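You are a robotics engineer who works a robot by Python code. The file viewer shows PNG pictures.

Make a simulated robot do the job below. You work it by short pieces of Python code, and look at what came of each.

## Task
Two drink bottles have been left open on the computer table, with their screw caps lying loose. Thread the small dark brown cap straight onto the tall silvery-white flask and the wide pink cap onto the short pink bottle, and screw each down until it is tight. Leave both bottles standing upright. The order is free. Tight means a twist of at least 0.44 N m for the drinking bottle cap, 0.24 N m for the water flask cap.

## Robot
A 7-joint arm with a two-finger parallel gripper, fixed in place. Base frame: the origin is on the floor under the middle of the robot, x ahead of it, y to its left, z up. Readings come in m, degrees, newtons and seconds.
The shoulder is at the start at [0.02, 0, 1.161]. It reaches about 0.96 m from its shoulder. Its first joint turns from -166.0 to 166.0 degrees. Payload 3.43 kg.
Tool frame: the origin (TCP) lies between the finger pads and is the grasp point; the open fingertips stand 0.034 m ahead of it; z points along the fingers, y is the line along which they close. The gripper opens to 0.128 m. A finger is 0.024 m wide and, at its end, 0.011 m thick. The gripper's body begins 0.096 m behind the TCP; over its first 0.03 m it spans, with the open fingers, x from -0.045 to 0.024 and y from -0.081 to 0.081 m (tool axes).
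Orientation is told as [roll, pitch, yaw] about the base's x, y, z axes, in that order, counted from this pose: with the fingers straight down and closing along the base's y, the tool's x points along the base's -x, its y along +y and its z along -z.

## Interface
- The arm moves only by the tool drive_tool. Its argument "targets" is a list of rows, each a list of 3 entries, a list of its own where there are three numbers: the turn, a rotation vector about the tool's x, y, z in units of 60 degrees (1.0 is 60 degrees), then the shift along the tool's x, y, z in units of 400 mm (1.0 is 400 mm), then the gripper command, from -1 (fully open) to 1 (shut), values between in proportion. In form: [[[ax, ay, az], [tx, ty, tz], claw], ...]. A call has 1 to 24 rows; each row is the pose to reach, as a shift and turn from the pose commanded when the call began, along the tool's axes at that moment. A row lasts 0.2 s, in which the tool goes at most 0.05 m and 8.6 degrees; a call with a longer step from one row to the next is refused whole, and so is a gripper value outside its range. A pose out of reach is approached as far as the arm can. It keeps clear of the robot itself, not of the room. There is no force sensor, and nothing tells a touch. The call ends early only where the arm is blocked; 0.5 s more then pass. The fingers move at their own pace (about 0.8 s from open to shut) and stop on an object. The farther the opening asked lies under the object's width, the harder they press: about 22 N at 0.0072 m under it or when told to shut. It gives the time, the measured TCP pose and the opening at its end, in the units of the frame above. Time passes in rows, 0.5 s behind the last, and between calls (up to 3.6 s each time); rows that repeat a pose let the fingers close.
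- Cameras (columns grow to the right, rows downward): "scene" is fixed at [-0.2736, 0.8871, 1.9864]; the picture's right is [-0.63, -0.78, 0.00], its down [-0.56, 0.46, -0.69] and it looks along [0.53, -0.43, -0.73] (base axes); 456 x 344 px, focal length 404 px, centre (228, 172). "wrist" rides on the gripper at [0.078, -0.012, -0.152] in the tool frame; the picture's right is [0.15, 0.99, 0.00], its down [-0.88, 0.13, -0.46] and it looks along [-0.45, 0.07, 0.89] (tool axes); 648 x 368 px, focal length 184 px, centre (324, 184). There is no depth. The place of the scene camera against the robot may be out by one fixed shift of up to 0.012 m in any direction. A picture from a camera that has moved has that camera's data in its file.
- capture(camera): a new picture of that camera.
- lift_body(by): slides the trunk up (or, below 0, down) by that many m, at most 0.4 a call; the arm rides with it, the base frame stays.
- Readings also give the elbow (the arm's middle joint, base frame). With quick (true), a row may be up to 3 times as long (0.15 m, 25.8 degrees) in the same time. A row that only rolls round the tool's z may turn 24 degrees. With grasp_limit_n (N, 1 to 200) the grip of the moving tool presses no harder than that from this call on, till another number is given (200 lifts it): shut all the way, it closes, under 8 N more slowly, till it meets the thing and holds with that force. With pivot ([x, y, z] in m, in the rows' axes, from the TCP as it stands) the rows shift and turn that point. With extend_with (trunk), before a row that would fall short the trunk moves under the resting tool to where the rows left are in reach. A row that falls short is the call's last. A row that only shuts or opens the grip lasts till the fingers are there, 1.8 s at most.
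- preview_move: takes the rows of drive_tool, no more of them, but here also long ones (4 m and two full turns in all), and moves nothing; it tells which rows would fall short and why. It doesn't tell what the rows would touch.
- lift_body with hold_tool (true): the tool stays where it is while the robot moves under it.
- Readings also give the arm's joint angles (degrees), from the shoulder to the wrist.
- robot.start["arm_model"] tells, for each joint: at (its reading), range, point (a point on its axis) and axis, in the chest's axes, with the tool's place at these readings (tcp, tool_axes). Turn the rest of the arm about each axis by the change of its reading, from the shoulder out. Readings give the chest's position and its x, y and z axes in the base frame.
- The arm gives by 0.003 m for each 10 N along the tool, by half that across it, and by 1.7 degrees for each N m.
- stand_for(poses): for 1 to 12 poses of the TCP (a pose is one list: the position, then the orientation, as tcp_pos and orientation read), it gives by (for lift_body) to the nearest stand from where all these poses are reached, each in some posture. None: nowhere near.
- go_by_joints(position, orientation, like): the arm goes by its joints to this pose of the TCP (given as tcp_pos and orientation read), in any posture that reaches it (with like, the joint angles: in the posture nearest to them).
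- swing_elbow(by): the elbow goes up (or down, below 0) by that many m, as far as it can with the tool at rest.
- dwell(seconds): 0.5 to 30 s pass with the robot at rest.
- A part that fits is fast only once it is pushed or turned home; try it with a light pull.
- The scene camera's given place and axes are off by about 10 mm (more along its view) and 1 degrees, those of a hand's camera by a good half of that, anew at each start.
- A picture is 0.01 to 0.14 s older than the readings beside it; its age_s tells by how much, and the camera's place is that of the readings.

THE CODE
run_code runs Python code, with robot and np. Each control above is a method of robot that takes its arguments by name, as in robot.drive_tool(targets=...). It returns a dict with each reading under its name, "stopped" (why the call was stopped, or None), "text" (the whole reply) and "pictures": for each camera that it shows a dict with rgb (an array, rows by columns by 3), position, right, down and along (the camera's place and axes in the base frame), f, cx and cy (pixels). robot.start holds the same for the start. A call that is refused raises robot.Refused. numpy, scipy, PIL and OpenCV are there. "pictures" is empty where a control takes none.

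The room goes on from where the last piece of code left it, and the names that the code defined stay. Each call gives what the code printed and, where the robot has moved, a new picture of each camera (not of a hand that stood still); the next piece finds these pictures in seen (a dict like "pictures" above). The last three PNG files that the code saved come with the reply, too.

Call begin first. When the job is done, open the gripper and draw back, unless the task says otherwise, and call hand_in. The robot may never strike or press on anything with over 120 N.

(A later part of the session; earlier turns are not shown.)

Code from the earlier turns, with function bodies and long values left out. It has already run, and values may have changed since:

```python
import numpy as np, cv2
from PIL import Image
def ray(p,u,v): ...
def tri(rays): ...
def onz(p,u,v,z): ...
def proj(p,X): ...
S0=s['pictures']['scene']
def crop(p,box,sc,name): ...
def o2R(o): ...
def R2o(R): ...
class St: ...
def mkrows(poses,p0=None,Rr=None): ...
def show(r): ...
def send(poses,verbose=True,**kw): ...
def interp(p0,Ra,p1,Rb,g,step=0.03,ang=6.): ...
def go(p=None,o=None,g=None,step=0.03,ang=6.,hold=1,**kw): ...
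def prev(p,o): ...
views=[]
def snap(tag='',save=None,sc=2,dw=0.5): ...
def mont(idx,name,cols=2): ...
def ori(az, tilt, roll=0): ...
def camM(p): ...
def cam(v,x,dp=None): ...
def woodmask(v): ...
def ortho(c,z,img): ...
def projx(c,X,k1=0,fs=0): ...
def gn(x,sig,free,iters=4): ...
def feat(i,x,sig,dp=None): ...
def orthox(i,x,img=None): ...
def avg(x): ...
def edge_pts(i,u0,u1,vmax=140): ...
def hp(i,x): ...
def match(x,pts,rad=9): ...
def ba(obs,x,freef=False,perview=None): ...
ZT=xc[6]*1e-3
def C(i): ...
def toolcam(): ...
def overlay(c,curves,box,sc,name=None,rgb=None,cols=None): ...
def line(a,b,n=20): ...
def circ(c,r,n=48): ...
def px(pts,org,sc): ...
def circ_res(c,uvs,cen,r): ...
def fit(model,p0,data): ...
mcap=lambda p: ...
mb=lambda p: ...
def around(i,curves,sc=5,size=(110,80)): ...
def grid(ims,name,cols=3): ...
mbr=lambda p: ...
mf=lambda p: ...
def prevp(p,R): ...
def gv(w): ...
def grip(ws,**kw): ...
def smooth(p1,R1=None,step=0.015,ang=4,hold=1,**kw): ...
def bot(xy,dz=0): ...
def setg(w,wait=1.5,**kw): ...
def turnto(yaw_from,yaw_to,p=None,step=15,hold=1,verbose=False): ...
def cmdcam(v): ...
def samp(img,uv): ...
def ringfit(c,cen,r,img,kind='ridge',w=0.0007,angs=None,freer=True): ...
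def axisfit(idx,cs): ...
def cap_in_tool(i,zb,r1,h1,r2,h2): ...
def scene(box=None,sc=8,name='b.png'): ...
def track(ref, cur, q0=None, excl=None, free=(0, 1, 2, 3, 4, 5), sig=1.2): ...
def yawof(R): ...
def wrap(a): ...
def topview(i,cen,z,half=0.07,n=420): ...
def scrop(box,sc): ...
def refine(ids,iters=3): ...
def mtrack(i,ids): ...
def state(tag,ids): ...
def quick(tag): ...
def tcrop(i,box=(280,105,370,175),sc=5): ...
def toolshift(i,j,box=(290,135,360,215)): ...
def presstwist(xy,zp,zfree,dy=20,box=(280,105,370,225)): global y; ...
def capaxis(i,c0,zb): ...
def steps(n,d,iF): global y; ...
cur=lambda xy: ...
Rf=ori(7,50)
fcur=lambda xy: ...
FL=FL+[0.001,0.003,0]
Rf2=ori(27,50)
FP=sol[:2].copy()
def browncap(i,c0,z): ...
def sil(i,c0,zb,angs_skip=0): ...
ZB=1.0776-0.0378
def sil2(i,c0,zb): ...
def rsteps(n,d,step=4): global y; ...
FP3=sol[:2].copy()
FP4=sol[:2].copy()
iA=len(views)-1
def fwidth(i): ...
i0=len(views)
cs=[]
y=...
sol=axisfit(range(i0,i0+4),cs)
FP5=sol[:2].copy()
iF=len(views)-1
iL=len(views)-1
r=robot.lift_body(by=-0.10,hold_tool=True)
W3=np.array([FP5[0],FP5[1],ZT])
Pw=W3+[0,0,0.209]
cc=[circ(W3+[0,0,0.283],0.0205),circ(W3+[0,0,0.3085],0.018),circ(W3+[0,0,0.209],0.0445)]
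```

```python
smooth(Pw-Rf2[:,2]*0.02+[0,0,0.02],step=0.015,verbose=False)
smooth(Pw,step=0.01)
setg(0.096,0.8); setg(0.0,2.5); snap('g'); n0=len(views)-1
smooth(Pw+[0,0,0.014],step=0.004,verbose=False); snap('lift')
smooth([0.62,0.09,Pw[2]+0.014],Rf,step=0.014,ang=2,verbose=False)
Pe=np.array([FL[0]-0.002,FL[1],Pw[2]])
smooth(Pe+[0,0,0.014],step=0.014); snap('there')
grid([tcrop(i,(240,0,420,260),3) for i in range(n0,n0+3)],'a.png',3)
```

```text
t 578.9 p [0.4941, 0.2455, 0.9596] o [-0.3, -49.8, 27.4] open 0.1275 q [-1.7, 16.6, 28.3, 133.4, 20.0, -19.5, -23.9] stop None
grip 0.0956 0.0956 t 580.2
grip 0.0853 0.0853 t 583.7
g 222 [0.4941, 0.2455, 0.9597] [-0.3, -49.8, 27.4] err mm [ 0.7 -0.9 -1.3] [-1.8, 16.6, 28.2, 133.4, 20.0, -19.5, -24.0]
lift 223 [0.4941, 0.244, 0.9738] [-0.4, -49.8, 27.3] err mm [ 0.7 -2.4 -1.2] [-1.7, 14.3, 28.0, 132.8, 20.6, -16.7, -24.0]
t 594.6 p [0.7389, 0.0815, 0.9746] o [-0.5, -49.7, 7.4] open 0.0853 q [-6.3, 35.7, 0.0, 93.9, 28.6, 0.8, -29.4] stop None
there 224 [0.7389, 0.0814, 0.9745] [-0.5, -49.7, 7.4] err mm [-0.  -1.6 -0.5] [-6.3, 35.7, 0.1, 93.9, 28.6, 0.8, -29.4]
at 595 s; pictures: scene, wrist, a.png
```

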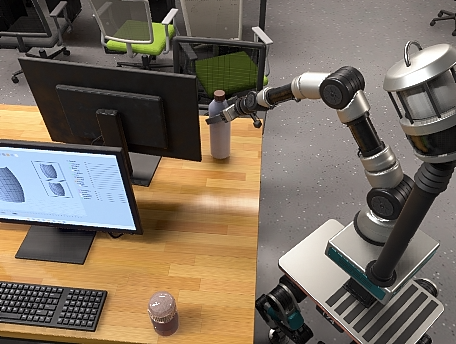

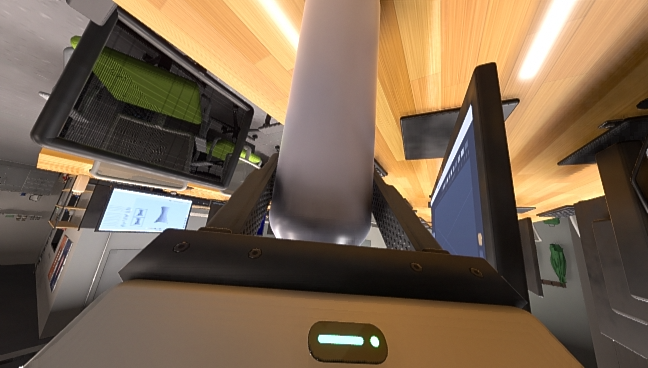

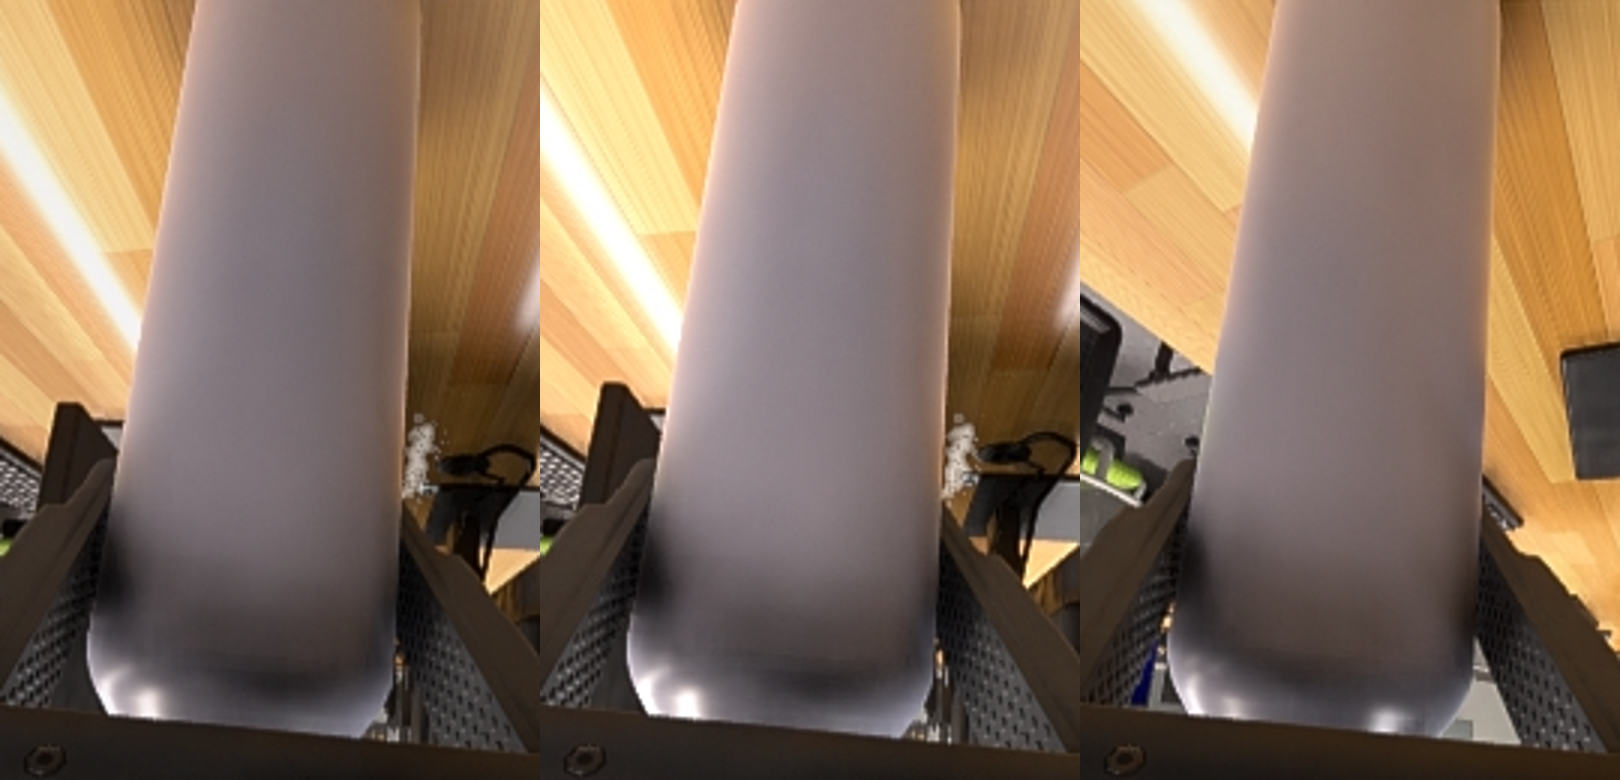

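```python
smooth(Pe+[0,0,-0.0015],step=0.004,verbose=False); snap('down')
setg(0.128,1.5)
smooth(Pe-Rf[:,2]*0.17,step=0.02); snap('off')
smooth([0.42,0.20,1.2],ori(30,5),step=0.03,ang=6)
robot.dwell(seconds=2); snap('final','b.png')
S1=scene()
Image.fromarray(np.hstack([S0['rgb'][:,:300],S1['rgb'][:,:300]])).resize((1800,1032),Image.LANCZOS).save('a.png')
```

```text
down 225 [0.7412, 0.0812, 0.959] [-0.5, -49.7, 7.4] err mm [ 2.3 -1.8 -0.5] [-4.7, 37.2, 2.2, 94.0, 28.0, -1.1, -29.7]
grip 0.1283 0.1283 t 599.7
t 602.9 p [0.6104, 0.0666, 1.0703] o [-0.5, -50.0, 7.5] open 0.1283 q [-12.6, 10.2, -7.2, 116.0, 25.7, 4.3, -25.9] stop None
off 226 [0.6105, 0.0665, 1.0702] [-0.5, -50.0, 7.4] err mm [ 0.8 -0.6 -0. ] [-12.7, 10.2, -7.3, 116.0, 25.7, 4.3, -25.9]
t 606.6 p [0.4216, 0.2007, 1.1965] o [-0.3, -5.1, 29.8] open 0.1283 q [-45.6, 6.9, -21.6, 84.2, 2.7, 84.3, -5.7] stop None
final 227 [0.4219, 0.2007, 1.1964] [-0.3, -5.1, 29.8] err mm [ 1.9  0.7 -3.6] [-45.6, 7.0, -21.6, 84.2, 2.8, 84.3, -5.7]
at 609 s; pictures: scene, wrist, b.png, a.png
```

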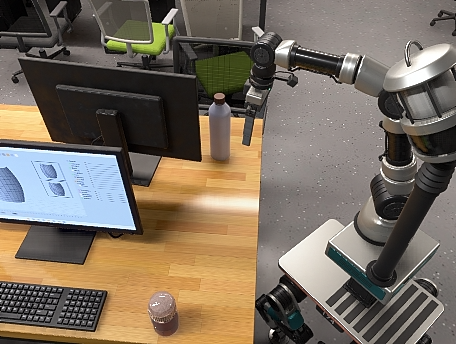

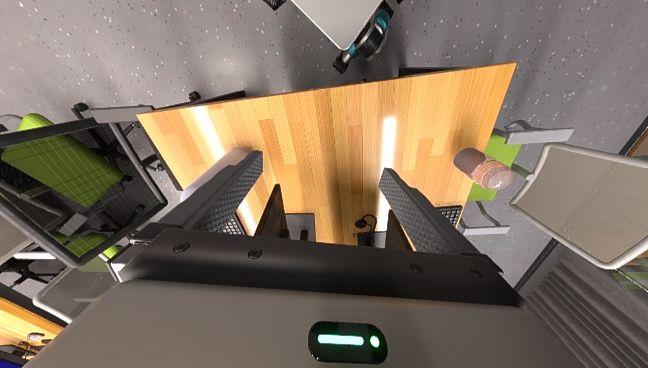

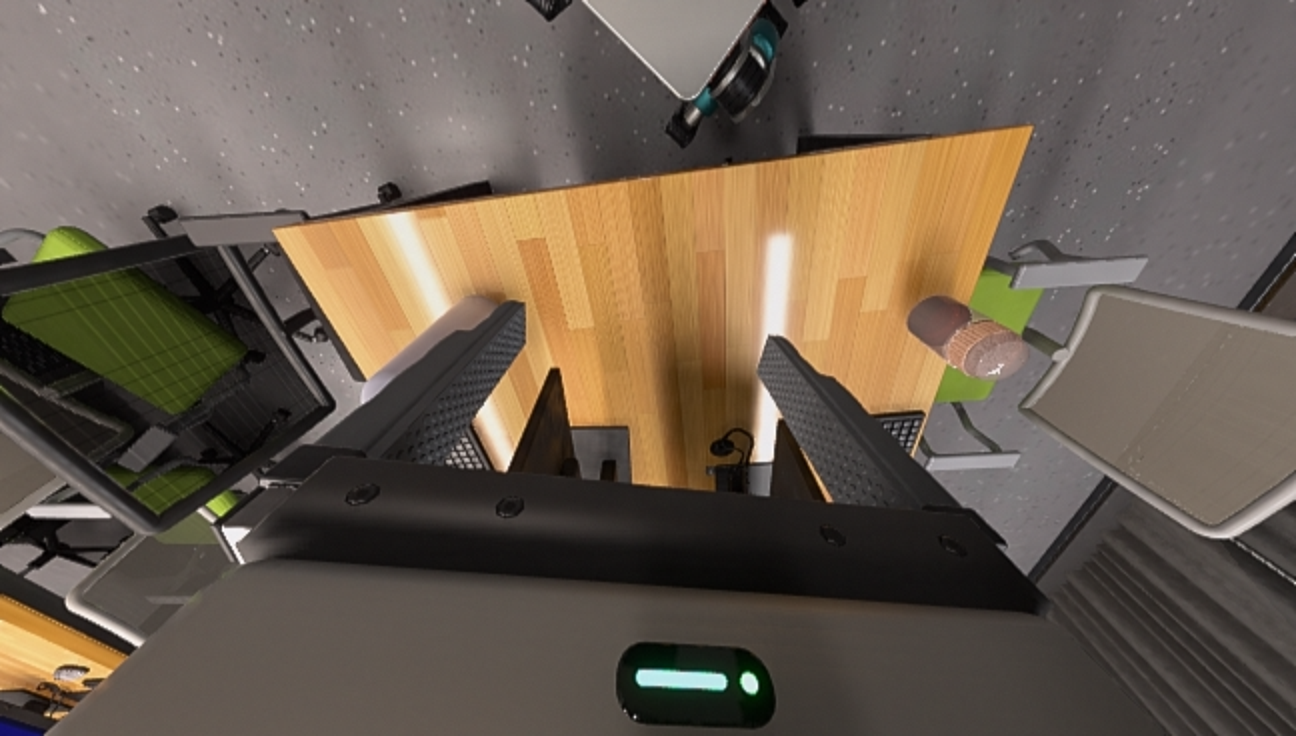

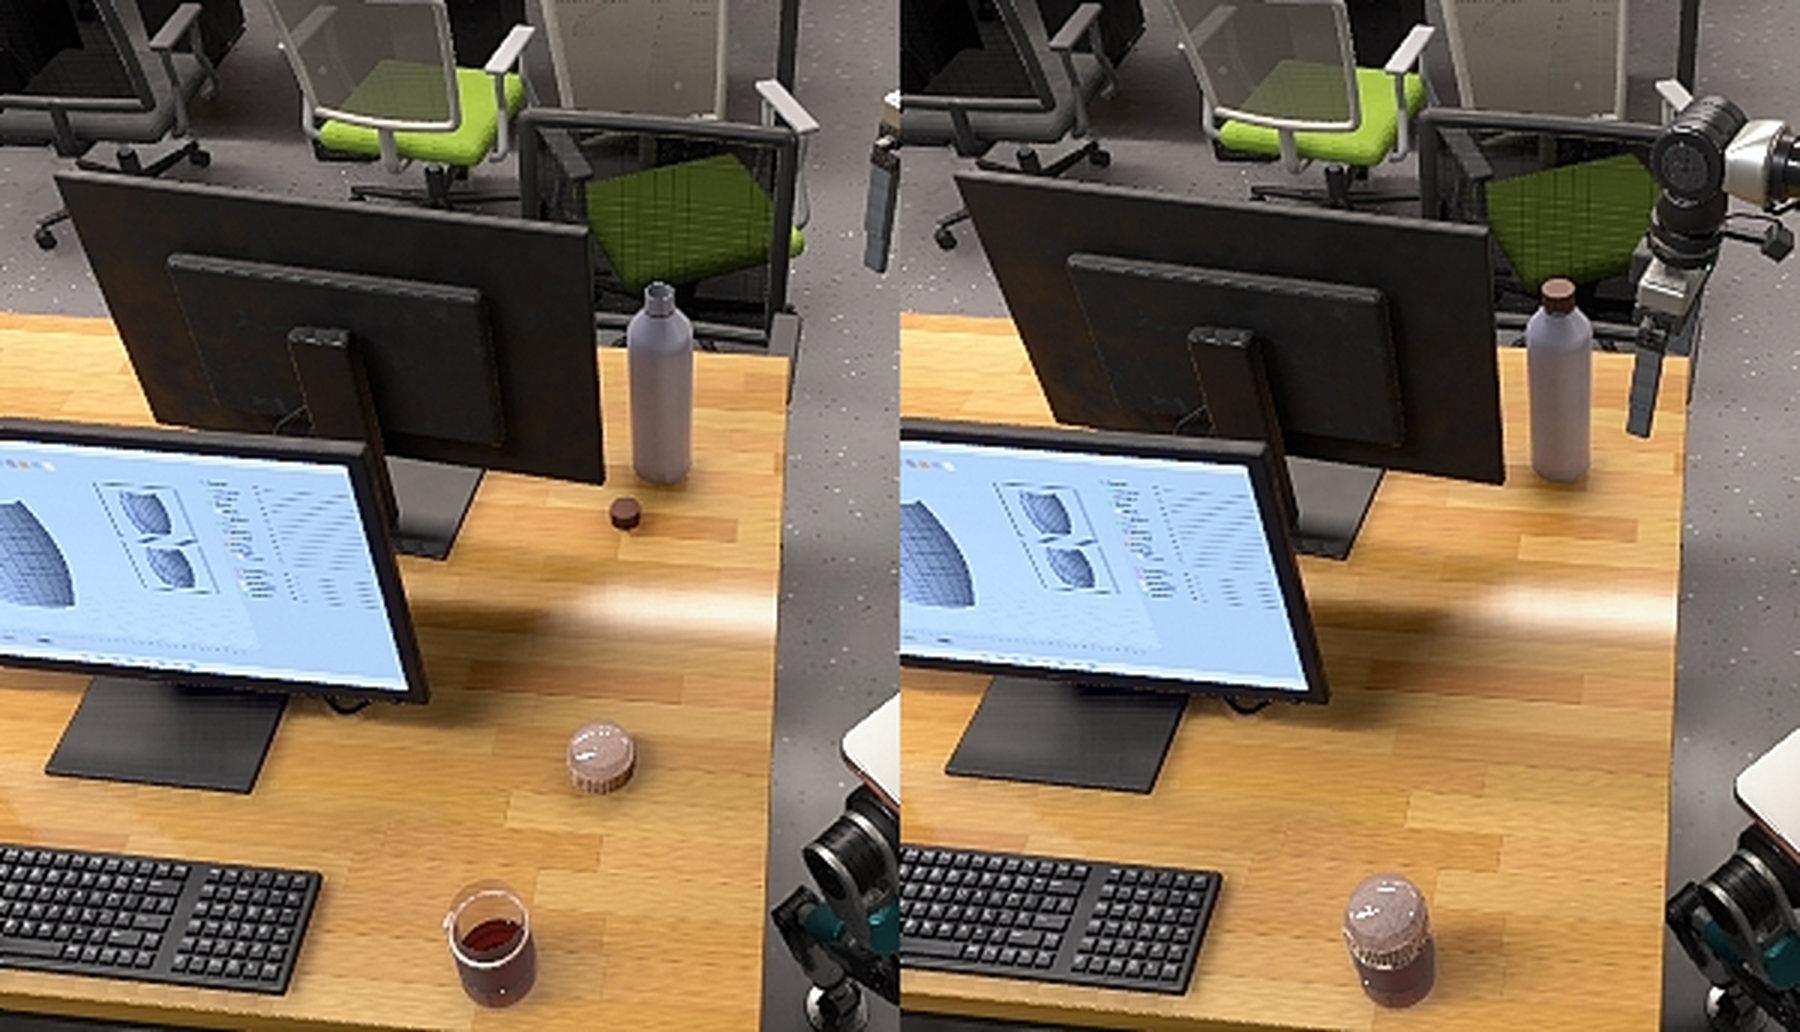

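Request:
hand_in()

```text
Handed in.
```

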